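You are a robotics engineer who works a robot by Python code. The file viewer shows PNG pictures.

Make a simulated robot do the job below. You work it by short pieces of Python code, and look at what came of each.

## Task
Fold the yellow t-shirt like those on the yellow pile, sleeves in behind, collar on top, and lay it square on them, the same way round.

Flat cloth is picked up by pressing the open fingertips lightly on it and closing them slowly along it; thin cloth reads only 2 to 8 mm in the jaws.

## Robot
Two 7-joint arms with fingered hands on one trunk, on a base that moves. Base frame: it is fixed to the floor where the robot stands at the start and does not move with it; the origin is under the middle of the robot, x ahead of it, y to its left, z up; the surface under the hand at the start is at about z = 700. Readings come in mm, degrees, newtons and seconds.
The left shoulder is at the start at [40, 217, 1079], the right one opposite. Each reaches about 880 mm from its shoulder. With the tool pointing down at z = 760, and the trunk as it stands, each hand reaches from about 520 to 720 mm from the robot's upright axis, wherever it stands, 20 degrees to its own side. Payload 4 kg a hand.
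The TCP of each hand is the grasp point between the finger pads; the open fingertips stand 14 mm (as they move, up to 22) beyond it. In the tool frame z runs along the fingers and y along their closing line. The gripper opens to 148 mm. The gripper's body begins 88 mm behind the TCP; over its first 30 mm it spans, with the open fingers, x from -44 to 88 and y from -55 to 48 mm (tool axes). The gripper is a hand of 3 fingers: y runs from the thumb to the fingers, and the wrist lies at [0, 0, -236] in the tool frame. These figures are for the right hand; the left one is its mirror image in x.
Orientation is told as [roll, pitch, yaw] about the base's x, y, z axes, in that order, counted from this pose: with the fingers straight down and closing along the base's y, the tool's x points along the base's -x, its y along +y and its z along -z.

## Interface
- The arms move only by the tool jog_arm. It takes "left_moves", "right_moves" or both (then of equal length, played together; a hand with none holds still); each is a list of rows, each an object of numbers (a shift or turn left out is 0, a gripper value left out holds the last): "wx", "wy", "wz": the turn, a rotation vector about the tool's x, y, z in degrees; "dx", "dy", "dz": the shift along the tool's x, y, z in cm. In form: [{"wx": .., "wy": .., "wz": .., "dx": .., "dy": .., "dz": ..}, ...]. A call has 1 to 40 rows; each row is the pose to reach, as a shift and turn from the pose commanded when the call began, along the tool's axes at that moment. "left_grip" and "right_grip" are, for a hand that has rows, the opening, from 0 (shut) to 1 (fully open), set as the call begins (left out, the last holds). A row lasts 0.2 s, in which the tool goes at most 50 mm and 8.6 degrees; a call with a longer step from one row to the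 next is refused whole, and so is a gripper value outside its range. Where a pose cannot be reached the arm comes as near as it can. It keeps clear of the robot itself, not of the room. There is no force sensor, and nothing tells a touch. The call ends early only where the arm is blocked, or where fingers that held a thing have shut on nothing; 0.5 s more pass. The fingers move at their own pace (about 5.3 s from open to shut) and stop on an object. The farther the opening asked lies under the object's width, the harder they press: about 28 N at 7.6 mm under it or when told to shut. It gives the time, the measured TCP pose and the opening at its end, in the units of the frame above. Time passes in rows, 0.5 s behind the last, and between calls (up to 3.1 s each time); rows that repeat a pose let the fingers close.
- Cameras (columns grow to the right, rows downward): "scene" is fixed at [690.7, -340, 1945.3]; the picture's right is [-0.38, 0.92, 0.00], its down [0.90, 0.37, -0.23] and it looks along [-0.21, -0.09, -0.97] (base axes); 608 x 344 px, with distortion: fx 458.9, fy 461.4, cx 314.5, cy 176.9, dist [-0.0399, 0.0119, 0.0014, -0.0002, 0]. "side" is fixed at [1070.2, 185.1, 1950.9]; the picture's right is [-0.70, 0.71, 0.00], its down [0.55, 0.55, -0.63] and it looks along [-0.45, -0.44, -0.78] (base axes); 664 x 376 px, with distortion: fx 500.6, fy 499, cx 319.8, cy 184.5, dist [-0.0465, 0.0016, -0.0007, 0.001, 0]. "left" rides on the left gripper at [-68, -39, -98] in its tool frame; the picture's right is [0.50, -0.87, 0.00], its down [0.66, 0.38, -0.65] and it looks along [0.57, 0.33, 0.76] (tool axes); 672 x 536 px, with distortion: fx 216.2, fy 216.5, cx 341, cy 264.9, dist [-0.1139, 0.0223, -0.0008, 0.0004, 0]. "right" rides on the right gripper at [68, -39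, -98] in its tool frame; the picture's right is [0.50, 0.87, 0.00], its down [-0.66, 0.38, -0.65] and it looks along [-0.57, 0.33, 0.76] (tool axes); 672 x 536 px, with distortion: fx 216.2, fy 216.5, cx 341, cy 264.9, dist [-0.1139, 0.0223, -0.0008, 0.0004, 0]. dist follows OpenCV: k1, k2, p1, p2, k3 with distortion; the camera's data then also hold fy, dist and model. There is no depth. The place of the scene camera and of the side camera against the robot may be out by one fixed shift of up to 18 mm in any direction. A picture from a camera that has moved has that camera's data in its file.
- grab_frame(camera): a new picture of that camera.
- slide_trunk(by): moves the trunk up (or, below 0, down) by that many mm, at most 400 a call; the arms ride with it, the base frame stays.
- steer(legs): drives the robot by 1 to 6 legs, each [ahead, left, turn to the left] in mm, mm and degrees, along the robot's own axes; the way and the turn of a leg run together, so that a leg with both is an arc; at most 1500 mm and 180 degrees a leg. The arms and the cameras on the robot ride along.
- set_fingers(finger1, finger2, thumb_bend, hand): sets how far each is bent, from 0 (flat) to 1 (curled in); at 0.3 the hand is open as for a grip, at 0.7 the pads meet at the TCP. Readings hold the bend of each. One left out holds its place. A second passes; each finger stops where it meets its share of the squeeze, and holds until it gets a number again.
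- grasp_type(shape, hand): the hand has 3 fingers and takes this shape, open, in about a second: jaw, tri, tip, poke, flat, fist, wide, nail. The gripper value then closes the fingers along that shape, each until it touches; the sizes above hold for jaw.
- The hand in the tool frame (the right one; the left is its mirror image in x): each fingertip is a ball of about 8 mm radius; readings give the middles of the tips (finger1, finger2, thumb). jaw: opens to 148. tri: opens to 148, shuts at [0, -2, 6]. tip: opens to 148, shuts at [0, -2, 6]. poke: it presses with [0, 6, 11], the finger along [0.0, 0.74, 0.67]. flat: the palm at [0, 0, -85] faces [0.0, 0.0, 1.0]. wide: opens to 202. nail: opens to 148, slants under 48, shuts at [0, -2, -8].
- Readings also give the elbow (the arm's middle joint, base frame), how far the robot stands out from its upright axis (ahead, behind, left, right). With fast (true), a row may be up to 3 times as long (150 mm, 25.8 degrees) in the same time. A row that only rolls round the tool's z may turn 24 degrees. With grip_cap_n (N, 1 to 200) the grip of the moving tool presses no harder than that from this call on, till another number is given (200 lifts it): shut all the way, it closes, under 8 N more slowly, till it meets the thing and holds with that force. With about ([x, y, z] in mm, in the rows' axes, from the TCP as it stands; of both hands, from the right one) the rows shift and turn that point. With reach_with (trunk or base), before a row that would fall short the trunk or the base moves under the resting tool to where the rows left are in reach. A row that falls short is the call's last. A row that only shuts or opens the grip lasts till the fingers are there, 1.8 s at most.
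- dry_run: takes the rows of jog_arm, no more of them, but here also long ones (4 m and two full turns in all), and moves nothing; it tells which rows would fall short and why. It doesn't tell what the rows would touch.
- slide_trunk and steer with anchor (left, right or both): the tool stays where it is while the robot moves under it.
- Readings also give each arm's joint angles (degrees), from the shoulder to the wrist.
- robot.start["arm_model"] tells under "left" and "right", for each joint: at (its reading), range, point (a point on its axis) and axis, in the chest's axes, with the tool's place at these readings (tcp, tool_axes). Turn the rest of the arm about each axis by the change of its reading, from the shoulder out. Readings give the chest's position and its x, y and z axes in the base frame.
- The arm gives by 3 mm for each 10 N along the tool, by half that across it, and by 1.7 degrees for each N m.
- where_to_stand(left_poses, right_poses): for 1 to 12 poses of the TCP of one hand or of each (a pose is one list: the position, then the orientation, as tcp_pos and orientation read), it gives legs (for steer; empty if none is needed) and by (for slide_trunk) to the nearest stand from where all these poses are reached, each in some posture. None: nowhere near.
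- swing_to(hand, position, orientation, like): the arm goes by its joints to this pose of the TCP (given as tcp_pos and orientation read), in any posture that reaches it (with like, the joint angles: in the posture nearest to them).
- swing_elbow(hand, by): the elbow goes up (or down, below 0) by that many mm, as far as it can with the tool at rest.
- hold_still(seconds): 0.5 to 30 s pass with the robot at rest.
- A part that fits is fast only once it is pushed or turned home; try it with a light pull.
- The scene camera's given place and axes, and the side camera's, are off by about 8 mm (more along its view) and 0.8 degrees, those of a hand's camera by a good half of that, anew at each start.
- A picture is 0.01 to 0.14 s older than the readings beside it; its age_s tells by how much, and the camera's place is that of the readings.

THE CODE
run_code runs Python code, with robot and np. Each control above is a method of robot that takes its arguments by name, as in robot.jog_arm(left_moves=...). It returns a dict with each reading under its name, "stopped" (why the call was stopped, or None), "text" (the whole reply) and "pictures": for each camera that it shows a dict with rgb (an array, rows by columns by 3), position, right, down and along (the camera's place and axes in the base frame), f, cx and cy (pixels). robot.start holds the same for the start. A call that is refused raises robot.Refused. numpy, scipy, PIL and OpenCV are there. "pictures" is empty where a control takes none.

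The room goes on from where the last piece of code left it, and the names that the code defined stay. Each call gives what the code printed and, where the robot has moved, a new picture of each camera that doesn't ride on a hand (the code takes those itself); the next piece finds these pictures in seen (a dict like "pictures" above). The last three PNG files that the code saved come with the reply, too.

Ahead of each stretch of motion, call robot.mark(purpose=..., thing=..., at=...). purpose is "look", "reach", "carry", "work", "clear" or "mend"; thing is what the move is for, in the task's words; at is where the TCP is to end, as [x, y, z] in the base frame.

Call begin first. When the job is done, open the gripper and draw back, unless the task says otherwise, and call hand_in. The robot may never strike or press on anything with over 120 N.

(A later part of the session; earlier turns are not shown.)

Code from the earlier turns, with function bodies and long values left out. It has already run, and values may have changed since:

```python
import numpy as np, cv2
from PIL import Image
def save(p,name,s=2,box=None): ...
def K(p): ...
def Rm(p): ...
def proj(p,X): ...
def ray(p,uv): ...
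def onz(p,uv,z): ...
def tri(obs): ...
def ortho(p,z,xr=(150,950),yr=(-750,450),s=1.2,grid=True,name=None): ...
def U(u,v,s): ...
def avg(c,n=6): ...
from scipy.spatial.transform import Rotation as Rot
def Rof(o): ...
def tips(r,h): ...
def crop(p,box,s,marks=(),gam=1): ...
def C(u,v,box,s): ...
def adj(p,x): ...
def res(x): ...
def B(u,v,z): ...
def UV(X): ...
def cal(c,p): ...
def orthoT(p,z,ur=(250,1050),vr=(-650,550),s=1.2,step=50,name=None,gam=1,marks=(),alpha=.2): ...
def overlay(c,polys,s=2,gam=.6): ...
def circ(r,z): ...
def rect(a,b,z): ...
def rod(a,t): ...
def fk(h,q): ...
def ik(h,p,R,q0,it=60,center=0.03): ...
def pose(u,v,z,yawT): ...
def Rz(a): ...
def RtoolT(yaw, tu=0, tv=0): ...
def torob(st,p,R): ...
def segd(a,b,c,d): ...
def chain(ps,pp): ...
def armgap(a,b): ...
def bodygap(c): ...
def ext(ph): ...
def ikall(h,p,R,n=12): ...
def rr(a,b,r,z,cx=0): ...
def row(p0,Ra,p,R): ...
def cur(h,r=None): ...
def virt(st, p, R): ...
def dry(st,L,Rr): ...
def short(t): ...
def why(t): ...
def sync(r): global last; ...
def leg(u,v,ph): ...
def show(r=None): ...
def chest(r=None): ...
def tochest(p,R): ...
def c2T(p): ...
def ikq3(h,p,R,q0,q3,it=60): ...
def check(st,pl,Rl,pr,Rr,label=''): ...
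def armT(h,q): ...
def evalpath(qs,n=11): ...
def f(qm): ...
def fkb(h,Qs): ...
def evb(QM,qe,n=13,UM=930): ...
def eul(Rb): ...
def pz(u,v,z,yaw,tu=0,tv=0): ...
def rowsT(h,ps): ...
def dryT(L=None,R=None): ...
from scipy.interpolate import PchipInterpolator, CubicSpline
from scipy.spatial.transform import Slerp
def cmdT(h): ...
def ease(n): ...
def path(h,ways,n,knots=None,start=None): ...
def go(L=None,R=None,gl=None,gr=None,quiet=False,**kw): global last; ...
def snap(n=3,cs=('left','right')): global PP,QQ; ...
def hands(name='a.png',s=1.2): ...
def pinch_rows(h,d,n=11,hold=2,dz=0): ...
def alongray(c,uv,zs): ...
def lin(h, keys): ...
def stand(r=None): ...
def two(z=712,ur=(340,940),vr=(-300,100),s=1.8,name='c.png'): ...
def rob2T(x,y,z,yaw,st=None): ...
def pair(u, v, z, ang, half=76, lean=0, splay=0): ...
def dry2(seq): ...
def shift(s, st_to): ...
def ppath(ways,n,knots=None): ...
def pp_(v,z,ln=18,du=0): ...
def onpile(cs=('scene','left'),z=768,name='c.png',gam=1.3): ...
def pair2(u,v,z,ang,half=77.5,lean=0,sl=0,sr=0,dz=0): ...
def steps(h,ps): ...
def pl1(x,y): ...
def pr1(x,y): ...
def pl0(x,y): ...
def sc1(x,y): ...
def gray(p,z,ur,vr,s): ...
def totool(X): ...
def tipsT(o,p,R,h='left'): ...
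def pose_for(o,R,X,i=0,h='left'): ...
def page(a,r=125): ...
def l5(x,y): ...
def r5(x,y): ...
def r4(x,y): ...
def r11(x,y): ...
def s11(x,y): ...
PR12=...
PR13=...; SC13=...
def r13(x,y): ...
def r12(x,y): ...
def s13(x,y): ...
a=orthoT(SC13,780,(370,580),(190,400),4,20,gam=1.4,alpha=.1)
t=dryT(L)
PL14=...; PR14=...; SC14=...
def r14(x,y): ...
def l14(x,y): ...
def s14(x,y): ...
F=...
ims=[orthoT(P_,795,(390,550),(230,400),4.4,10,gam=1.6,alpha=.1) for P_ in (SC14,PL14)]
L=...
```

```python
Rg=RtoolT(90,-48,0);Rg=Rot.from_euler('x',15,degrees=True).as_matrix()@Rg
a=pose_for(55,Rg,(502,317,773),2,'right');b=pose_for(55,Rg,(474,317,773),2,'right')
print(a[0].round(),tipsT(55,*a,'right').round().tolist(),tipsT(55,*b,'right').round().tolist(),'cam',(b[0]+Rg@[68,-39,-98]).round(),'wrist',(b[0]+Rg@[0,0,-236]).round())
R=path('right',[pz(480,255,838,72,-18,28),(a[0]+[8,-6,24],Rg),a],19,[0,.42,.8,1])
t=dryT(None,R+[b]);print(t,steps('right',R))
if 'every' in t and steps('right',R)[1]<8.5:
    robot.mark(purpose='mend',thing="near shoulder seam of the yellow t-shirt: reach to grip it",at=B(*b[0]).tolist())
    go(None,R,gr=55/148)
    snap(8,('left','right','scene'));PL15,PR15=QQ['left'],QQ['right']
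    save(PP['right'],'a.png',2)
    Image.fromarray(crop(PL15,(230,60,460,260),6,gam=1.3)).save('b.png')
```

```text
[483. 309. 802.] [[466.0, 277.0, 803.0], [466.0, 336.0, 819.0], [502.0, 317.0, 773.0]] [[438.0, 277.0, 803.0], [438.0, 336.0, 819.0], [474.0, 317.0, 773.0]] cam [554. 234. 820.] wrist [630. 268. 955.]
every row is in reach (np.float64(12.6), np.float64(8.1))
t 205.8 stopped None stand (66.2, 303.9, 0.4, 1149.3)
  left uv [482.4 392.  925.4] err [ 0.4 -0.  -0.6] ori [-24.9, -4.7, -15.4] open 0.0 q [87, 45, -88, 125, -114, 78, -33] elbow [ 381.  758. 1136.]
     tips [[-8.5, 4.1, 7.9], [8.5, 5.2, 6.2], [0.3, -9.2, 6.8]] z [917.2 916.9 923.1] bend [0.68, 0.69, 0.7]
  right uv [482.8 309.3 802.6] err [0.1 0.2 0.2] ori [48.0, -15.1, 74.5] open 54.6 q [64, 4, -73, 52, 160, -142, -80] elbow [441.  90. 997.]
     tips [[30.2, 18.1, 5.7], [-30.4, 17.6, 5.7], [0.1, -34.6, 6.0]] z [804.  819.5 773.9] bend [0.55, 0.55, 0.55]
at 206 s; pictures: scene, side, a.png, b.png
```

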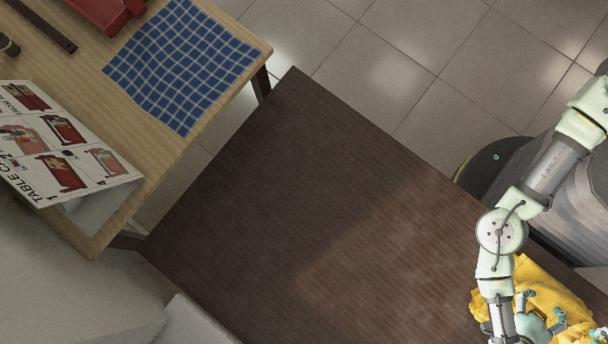

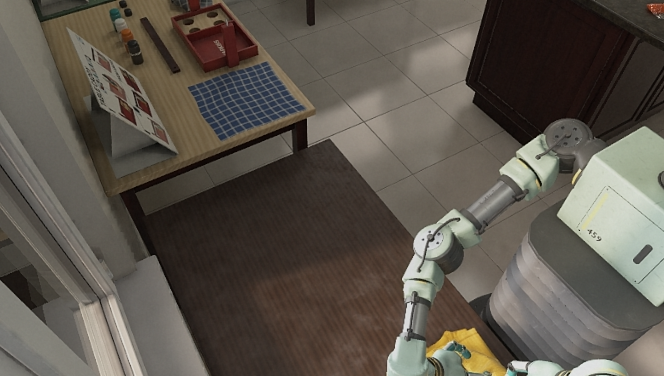

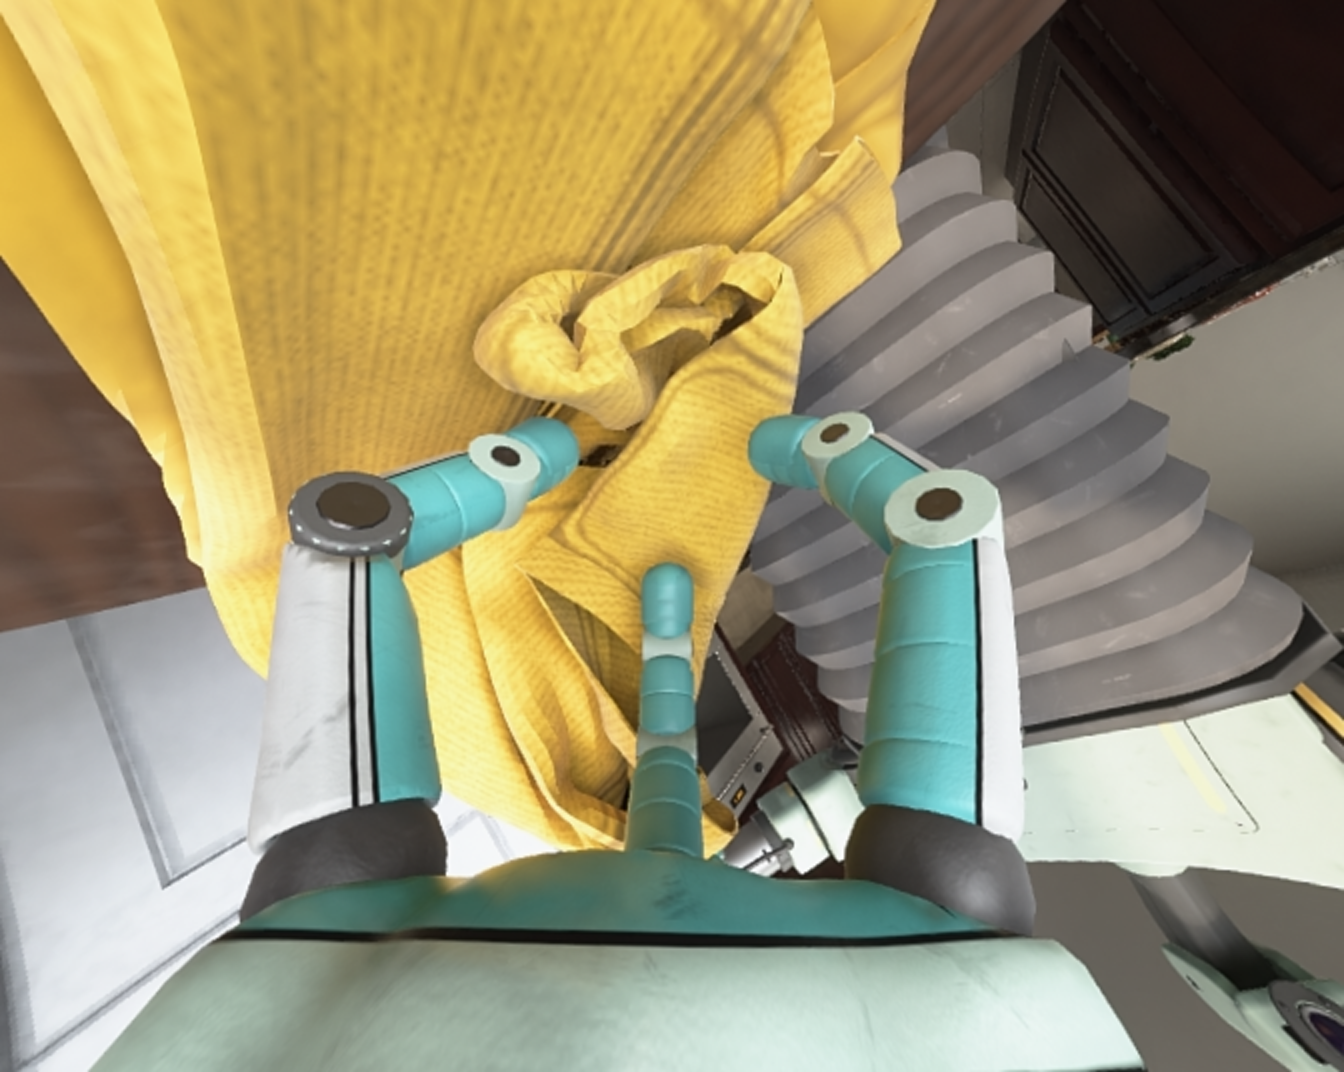

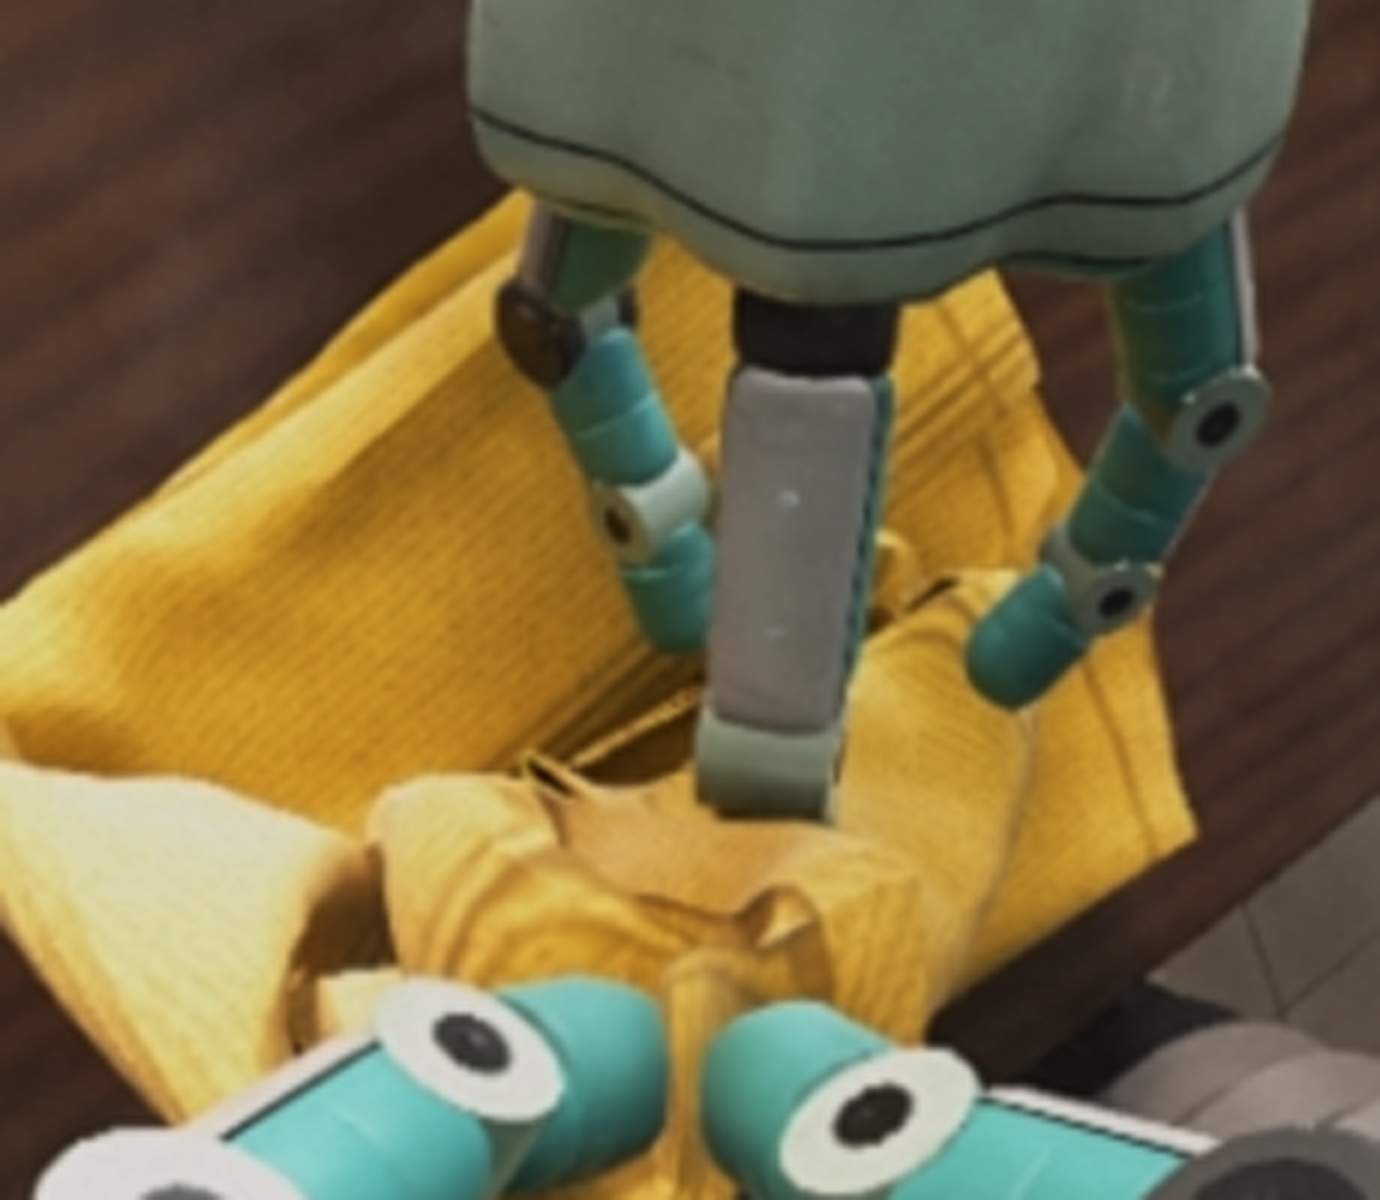

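```python
def onu(P_,px,u):
    o=UV(P_['position']);d=UV(ray(P_,px));return o+d*(u-o[0])/d[0]
for px in ((712,350),(675,375),(640,430),(618,455),(600,480),(565,530),(520,570)):
    print(px,onu(PR15,(px[0]/2,px[1]/2),481).round(1))
print('gap',[onu(PR15,(600/2,455/2),u).round() for u in (480,465,450)])
Image.fromarray(crop(PR15,(230,110,420,330),6,gam=1.4)[::-1,::-1]).save('a.png')
```

```text
(712, 350) [481.  271.4 777.7]
(675, 375) [481.  283.6 775.3]
(640, 430) [481.  302.2 779.4]
(618, 455) [481.  313.9 780.1]
(600, 480) [481.  325.5 781.8]
(565, 530) [481.  352.6 785.9]
(520, 570) [481.  391.2 785. ]
gap [array([480., 321., 775.]), array([465., 335., 768.]), array([450., 349., 760.])]
at 206 s; pictures: a.png
```

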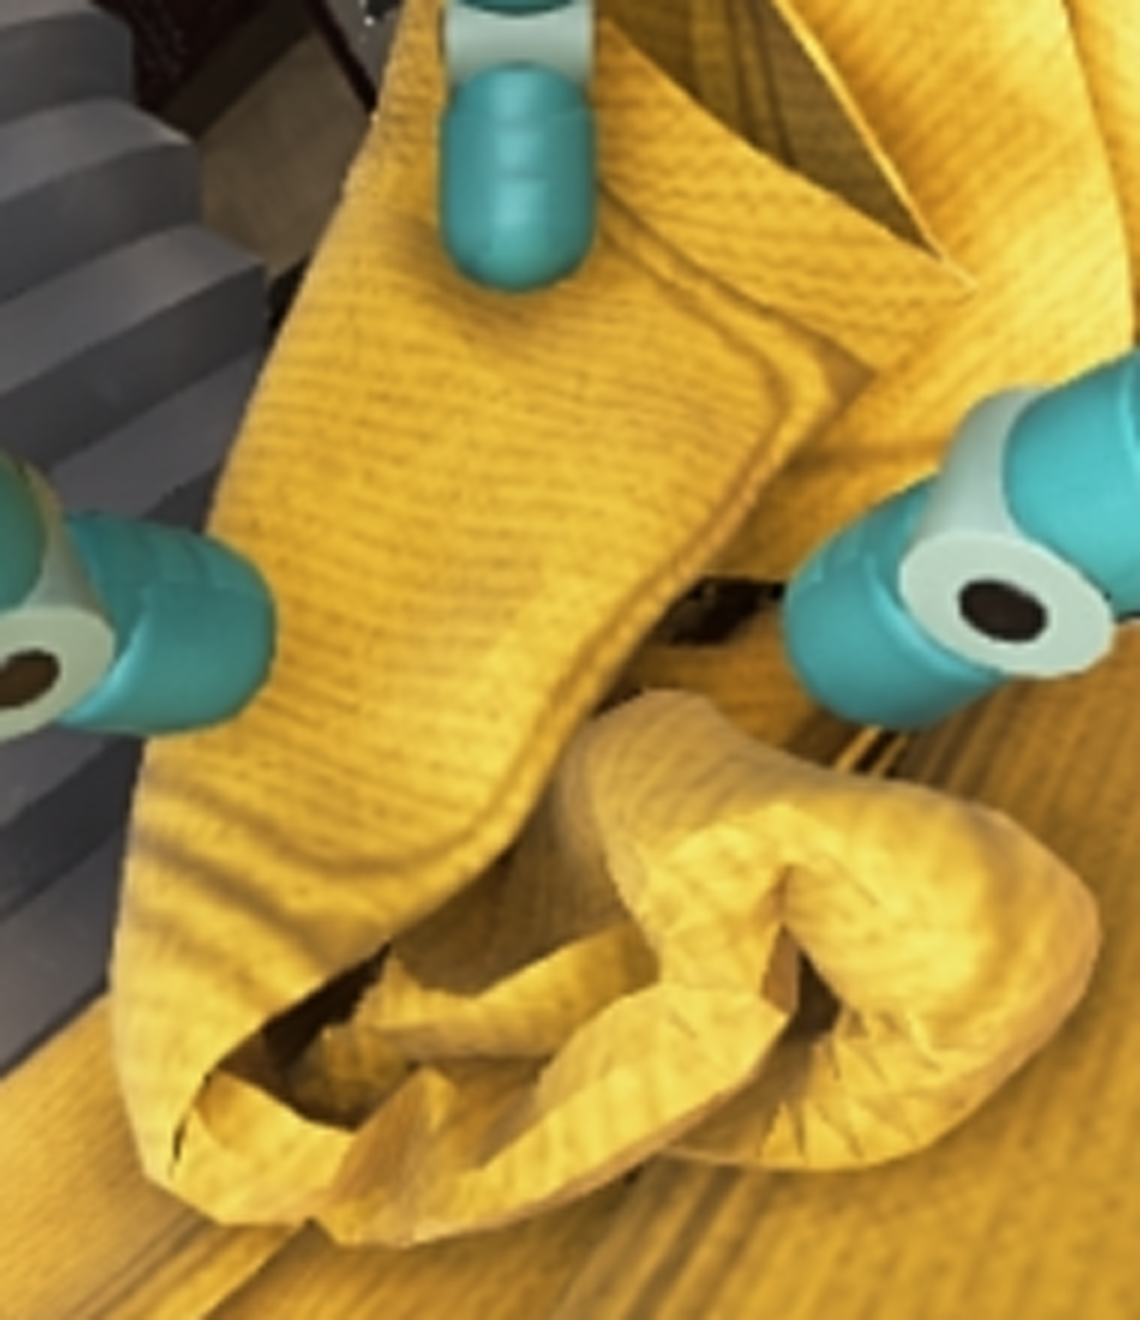

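```python
ok=False
for tu,tv in ((-58,30),(-54,30),(-50,32),(-48,35)):
    Rg=Rot.from_euler('x',tv,degrees=True).as_matrix()@RtoolT(90,tu,0)
    a=pose_for(66,Rg,(497,319,767),2,'right');b=pose_for(70,Rg,(473,319,767),2,'right')
    R=lin('right',[(5,a),(9,b)])
    t=dryT(None,R);print(tu,tv,t[:90],tipsT(70,*b,'right').round().tolist(),'cam',(b[0]+Rg@[68,-39,-98]).round(),steps('right',R))
    if 'every' in t: ok=True;break
```

```text
-58 30 right row 3, 4, 5, 6, 7, 8, 9  row 3: joint 5 at its end (1 is at the shoulder) short by 3 [[439.0, 259.0, 796.0], [439.0, 324.0, 833.0], [473.0, 319.0, 767.0]] cam [559. 231. 784.] (np.float64(8.7), np.float64(3.6))
-54 30 right row 4, 5, 6, 7, 8, 9  row 4: joint 5 at its end (1 is at the shoulder) short by 2.0  [[435.0, 261.0, 794.0], [435.0, 325.0, 831.0], [473.0, 319.0, 767.0]] cam [555. 228. 789.] (np.float64(8.5), np.float64(3.2))
-50 32 every row is in reach [[432.0, 261.0, 789.0], [432.0, 324.0, 829.0], [473.0, 319.0, 767.0]] cam [550. 224. 790.] (np.float64(8.3), np.float64(3.4))
at 206 s; pictures: scene, side
```

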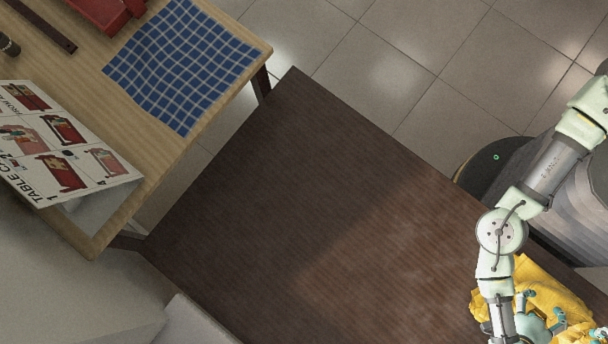

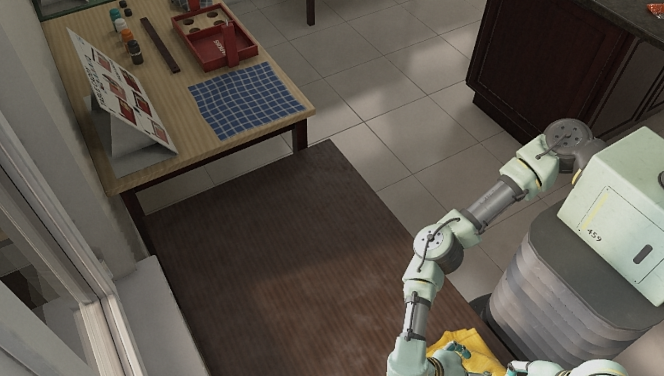

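```python
Rg=Rot.from_euler('x',27,degrees=True).as_matrix()@RtoolT(90,-50,0)
a=pose_for(68,Rg,(497,319,767),2,'right');b=pose_for(72,Rg,(473,319,767),2,'right')
R=lin('right',[(5,a),(9,b)])
t=dryT(None,R);print(t[:90],tipsT(72,*b,'right').round().tolist(),'cam',(b[0]+Rg@[68,-39,-98]).round())
if 'every' in t:
    go(None,R,gr=72/148)
    snap(8,('left','right'));PL16,PR16=QQ['left'],QQ['right']
    Image.fromarray(crop(PR16,(200,110,460,360),5,gam=1.3)[::-1,::-1]).save('a.png')
    Image.fromarray(crop(PL16,(230,60,460,260),5,gam=1.3)).save('b.png')
```

```text
every row is in reach [[431.0, 262.0, 795.0], [431.0, 330.0, 829.0], [473.0, 319.0, 767.0]] cam [549. 226. 799.]
t 208.2 stopped None stand (66.1, 303.7, 0.4, 1149.3)
  left uv [482.5 391.8 925.4] err [ 0.5 -0.2 -0.6] ori [-24.9, -4.7, -15.4] open 0.0 q [87, 45, -88, 125, -114, 78, -33] elbow [ 381.  758. 1136.]
     tips [[-8.5, 4.1, 7.9], [8.5, 5.2, 6.2], [0.3, -9.2, 6.8]] z [917.2 916.9 923.1] bend [0.68, 0.69, 0.7]
  right uv [449.3 301.1 800.4] err [-0.  -0.8 -0.1] ori [50.0, -26.8, 74.4] open 71.4 q [56, 11, -66, 65, 158, -137, -85] elbow [418.  46. 960.]
     tips [[38.0, 22.2, 6.7], [-38.0, 21.9, 5.9], [0.0, -44.4, 6.3]] z [794.6 829.1 766.4] bend [0.5, 0.51, 0.51]
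at 208 s; pictures: scene, side, a.png, b.png
```

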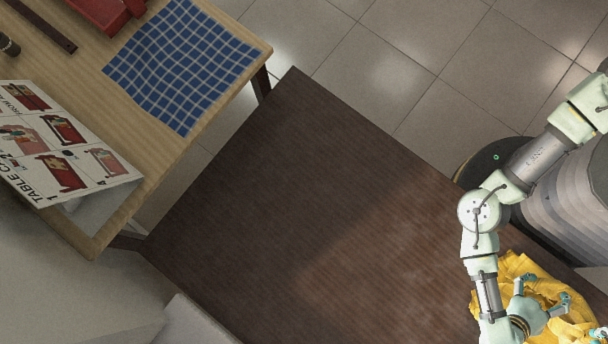

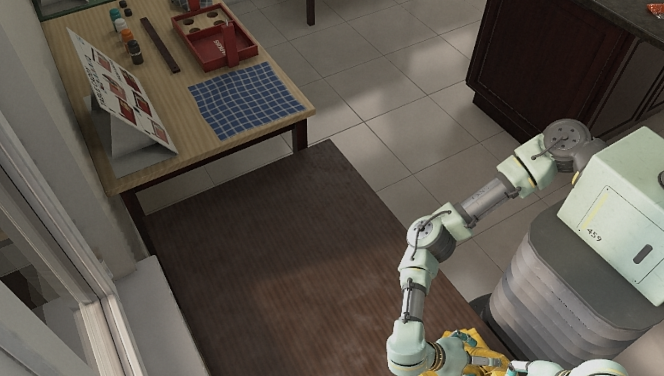

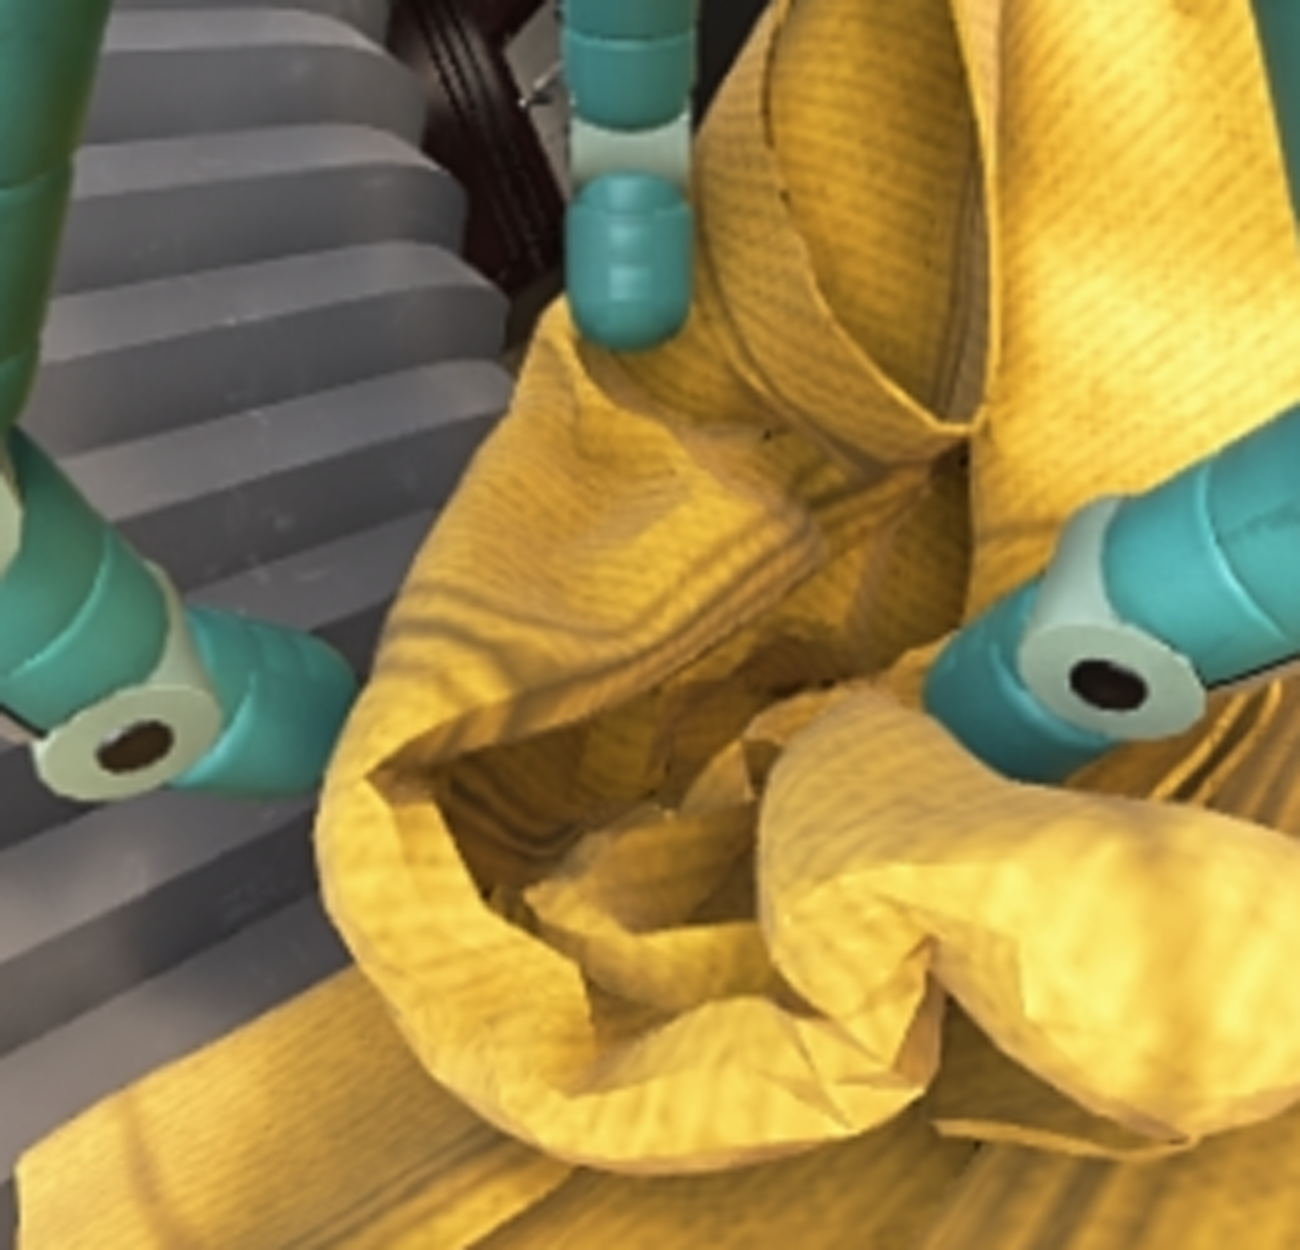

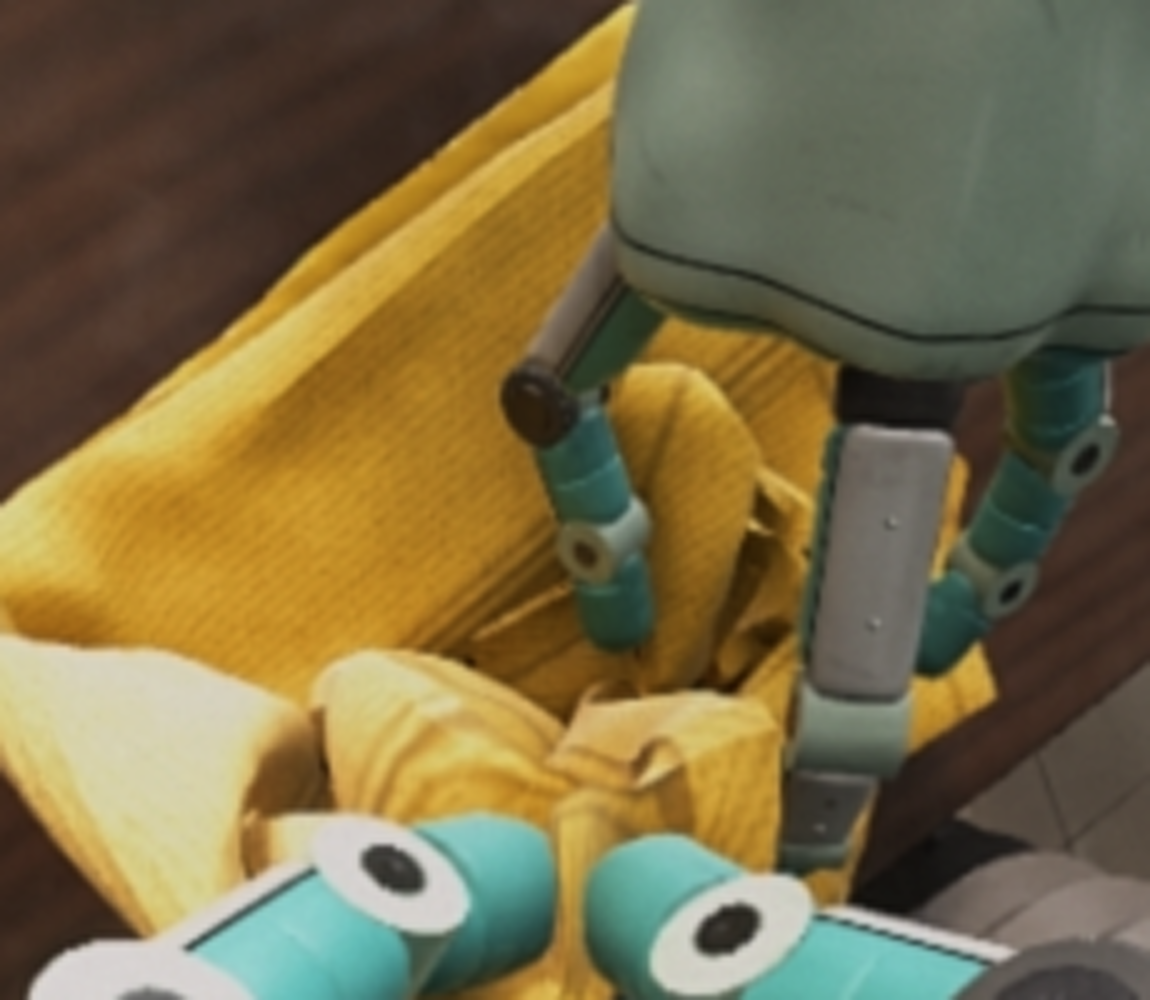

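```python
snap(8,('left','right','scene'));PL16,PR16,SC16=QQ['left'],QQ['right'],QQ['scene']
def r16(x,y): return (PR16,(200+(1299-x+.5)/5-.5,110+(1249-y+.5)/5-.5))
def l16(x,y): return (PL16,(230+(x+.5)/5-.5,60+(y+.5)/5-.5))
for px in ((370,775),(520,720),(650,660),(815,535),(900,470),(975,425),(560,300),(400,620)):
    print(px,[onu(*r16(*px),u).round().tolist() for u in (470,460,450,440,430)])
Image.fromarray(crop(PL16,(310,140,430,250),10,gam=1.3)).save('a.png')
Image.fromarray(orthoT(SC16,790,(380,540),(230,400),5,10,gam=1.5,alpha=.1)).save('b.png')
```

```text
(370, 775) [[470.0, 252.0, 791.0], [460.0, 256.0, 789.0], [450.0, 260.0, 788.0], [440.0, 263.0, 787.0], [430.0, 267.0, 785.0]]
(520, 720) [[470.0, 265.0, 790.0], [460.0, 270.0, 788.0], [450.0, 276.0, 786.0], [440.0, 281.0, 785.0], [430.0, 287.0, 783.0]]
(650, 660) [[470.0, 278.0, 789.0], [460.0, 286.0, 787.0], [450.0, 293.0, 786.0], [440.0, 301.0, 784.0], [430.0, 308.0, 782.0]]
(815, 535) [[470.0, 303.0, 792.0], [460.0, 314.0, 791.0], [450.0, 325.0, 790.0], [440.0, 336.0, 788.0], [430.0, 347.0, 787.0]]
(900, 470) [[470.0, 320.0, 794.0], [460.0, 333.0, 793.0], [450.0, 346.0, 792.0], [440.0, 359.0, 791.0], [430.0, 372.0, 791.0]]
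(975, 425) [[470.0, 336.0, 795.0], [460.0, 352.0, 795.0], [450.0, 367.0, 794.0], [440.0, 382.0, 793.0], [430.0, 398.0, 792.0]]
(560, 300) [[470.0, 284.0, 821.0], [460.0, 292.0, 824.0], [450.0, 300.0, 826.0], [440.0, 309.0, 829.0], [430.0, 317.0, 832.0]]
(400, 620) [[470.0, 258.0, 800.0], [460.0, 263.0, 800.0], [450.0, 268.0, 800.0], [440.0, 273.0, 800.0], [430.0, 277.0, 799.0]]
at 208 s; pictures: a.png, b.png
```

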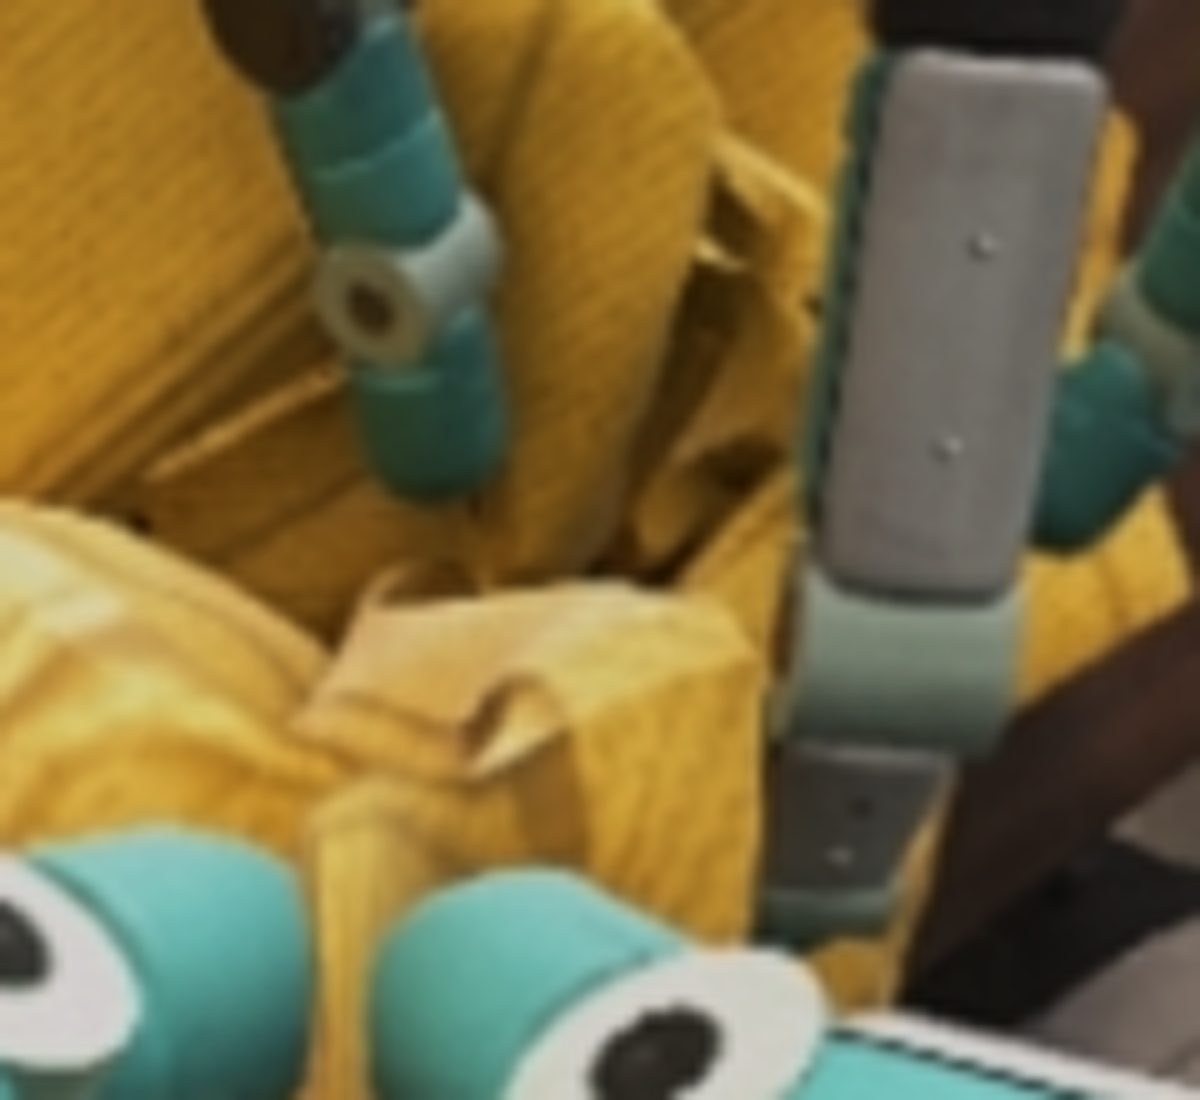

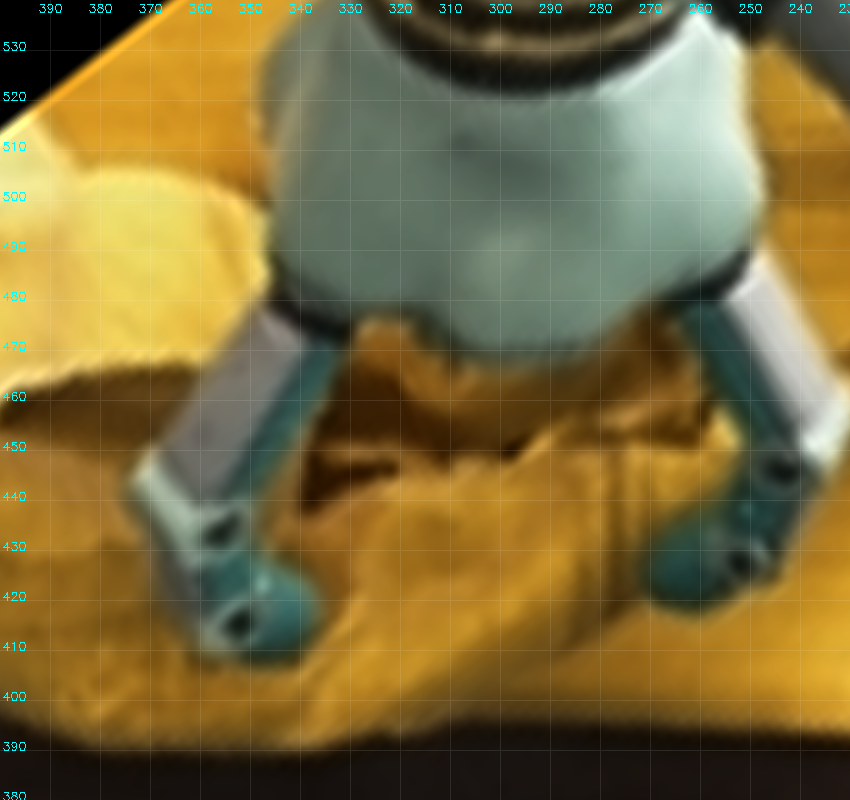

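```python
Rg2=Rot.from_euler('x',31,degrees=True).as_matrix()@RtoolT(90,-50,0)
sl_=Slerp([0,1],Rot.from_matrix([Rg,Rg2]))
R=[]
for i in range(1,12):
    o=min(104,72+5.6*i);s_=np.clip((i-4)/7,0,1);s_=s_*s_*(3-2*s_)
    R.append(pose_for(o,sl_(min(1,i/6)).as_matrix(),np.array([473,319,767.])+s_*np.array([-27,4,2]),2,'right'))
t=dryT(None,R);print(t[:90],tipsT(104,*R[-1],'right').round().tolist(),'cam',(R[-1][0]+Rg2@[68,-39,-98]).round())
if 'every' in t:
    go(None,R,gr=104/148)
    snap(8,('left','right','scene'));PL17,PR17,SC17=QQ['left'],QQ['right'],QQ['scene']
    Image.fromarray(crop(PR17,(180,110,460,360),5,gam=1.3)[::-1,::-1]).save('a.png')
    Image.fromarray(crop(PL17,(230,60,460,260),5,gam=1.3)).save('b.png')
    Image.fromarray(orthoT(SC17,790,(370,540),(220,400),4,10,gam=1.5,alpha=.1)).save('c.png')
```

```text
every row is in reach [[388.0, 243.0, 801.0], [388.0, 332.0, 855.0], [446.0, 323.0, 769.0]] cam [512. 222. 805.]
t 210.7 stopped None stand (66.0, 303.6, 0.4, 1149.3)
  left uv [482.5 391.7 925.4] err [ 0.5 -0.3 -0.6] ori [-24.9, -4.7, -15.4] open 0.0 q [87, 45, -88, 125, -114, 78, -33] elbow [ 381.  758. 1136.]
     tips [[-8.5, 4.1, 7.9], [8.5, 5.2, 6.2], [0.3, -9.2, 6.8]] z [917.2 916.9 923.1] bend [0.68, 0.69, 0.7]
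  right uv [412.2 296.4 811.7] err [ 0.2 -0.9 -0. ] ori [50.1, -30.9, 74.4] open 102.9 q [52, 16, -63, 78, 156, -132, -84] elbow [399.  12. 940.]
     tips [[51.0, 29.9, 5.8], [-52.1, 29.2, 6.3], [0.7, -60.7, 6.3]] z [802.  854.2 767.9] bend [0.42, 0.42, 0.43]
at 211 s; pictures: scene, side, a.png, b.png, c.png
```

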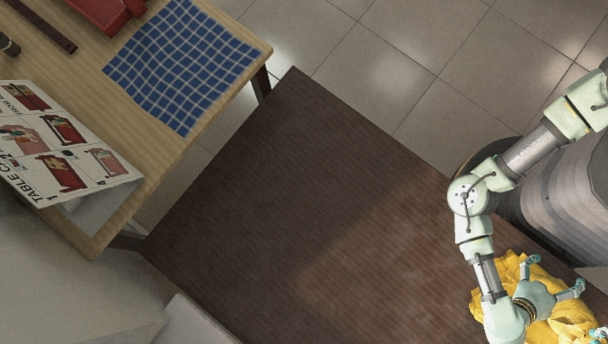

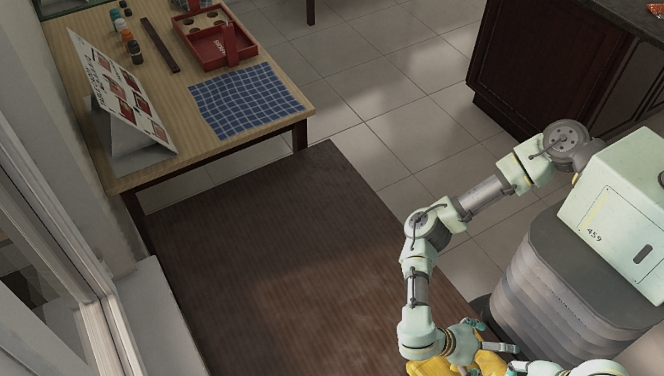

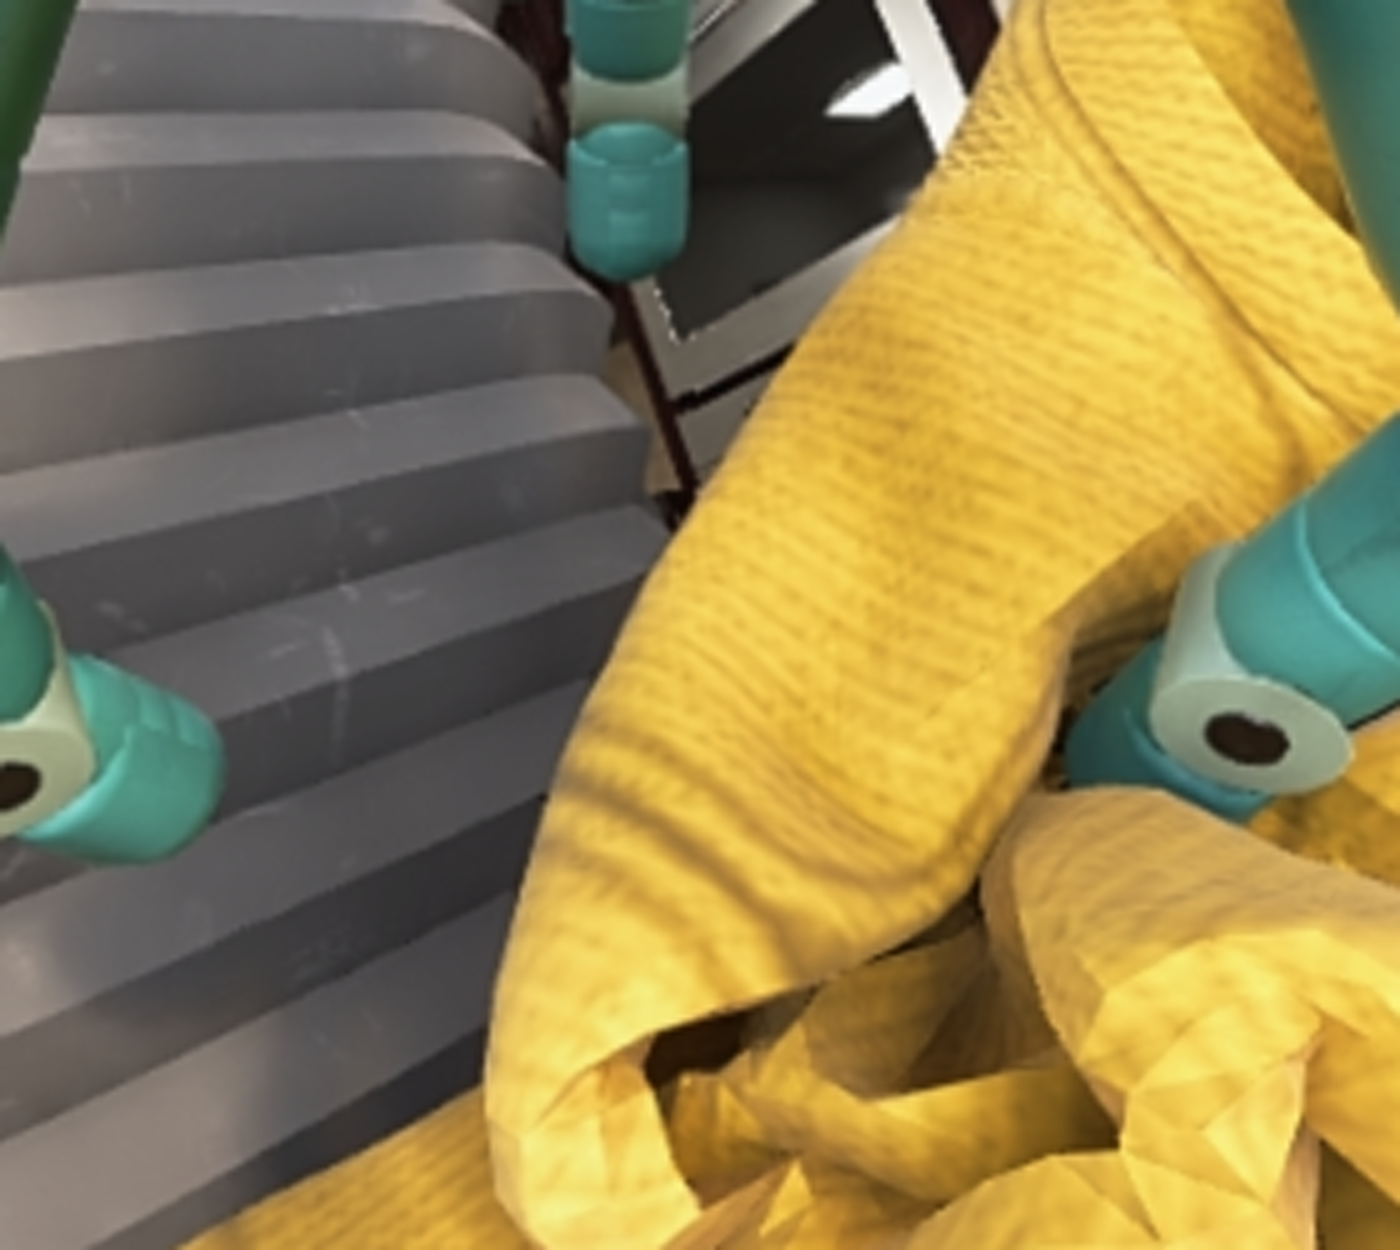

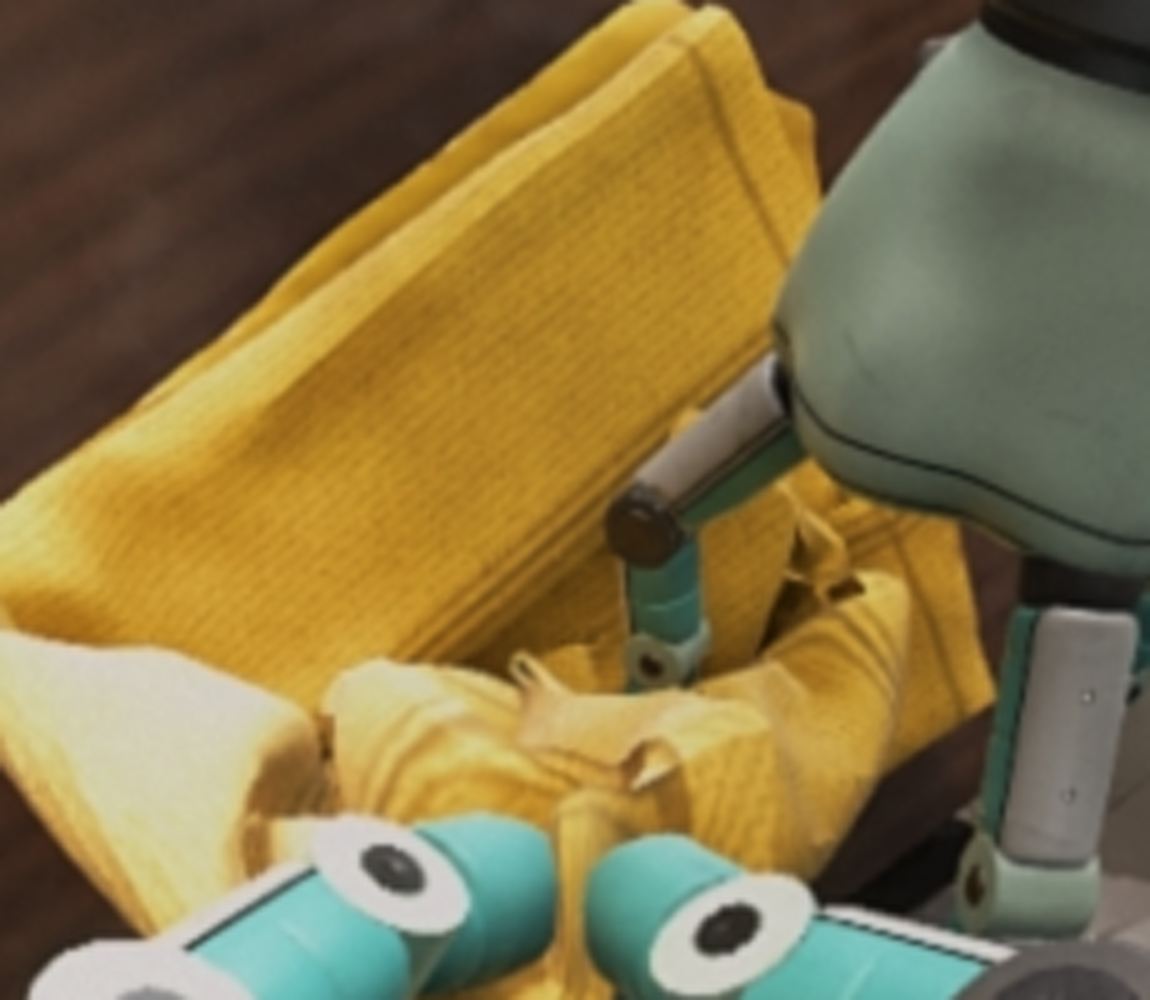

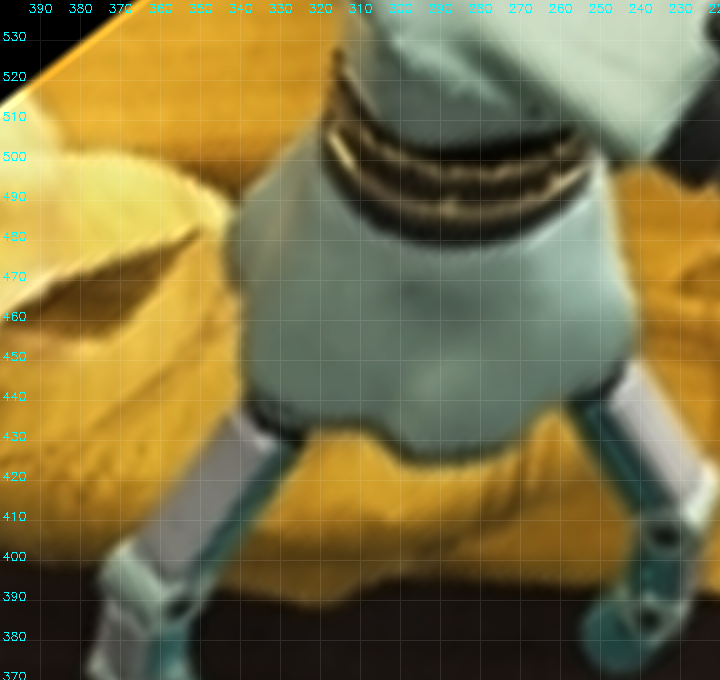

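```python
Rg3=Rot.from_euler('x',20,degrees=True).as_matrix()@RtoolT(90,-48,0)
sl_=Slerp([0,1],Rot.from_matrix([Rg2,Rg3]))
fx_=PchipInterpolator([0,3,7,13],np.array([(446,323,769),(438,324,767),(436,324,782),(440,323,802)],float))
R=[pose_for(max(36,104-5.6*i),sl_(min(1,i/10)).as_matrix(),fx_(i),2,'right') for i in range(1,14)]
t=dryT(None,R);print(t[:90],tipsT(36,*R[-1],'right').round().tolist(),steps('right',R))
if 'every' in t:
    robot.mark(purpose='mend',thing="near shoulder seam of the yellow t-shirt: grip it",at=B(*R[-1][0]).tolist())
    go(None,R,gr=36/148)
    snap(8,('left','right','scene'));PL18,PR18,SC18=QQ['left'],QQ['right'],QQ['scene']
    Image.fromarray(crop(PR18,(180,110,460,360),5,gam=1.3)[::-1,::-1]).save('a.png')
    Image.fromarray(crop(PL18,(230,60,460,260),5,gam=1.3)).save('b.png')
```

```text
every row is in reach [[414.0, 292.0, 822.0], [414.0, 334.0, 837.0], [440.0, 323.0, 802.0]] (np.float64(4.2), np.float64(1.1))
t 213.9 stopped None stand (66.1, 303.8, 0.4, 1149.3)
  left uv [482.5 391.9 925.4] err [ 0.5 -0.1 -0.6] ori [-24.9, -4.7, -15.4] open 0.0 q [87, 45, -88, 125, -114, 78, -33] elbow [ 381.  758. 1136.]
     tips [[-8.5, 4.1, 7.9], [8.5, 5.2, 6.2], [0.3, -9.2, 6.8]] z [917.2 916.9 923.1] bend [0.68, 0.69, 0.7]
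  right uv [427.3 314.6 824.3] err [ 0.2 -0.5  0.4] ori [48.1, -20.0, 74.8] open 27.9 q [59, 12, -70, 75, 157, -132, -75] elbow [426.  40. 974.]
     tips [[16.7, 10.6, 4.5], [-17.1, 9.9, 5.0], [0.0, -21.0, 4.8]] z [823.2 833.9 806.6] bend [0.64, 0.64, 0.62]
at 214 s; pictures: scene, side, a.png, b.png
```

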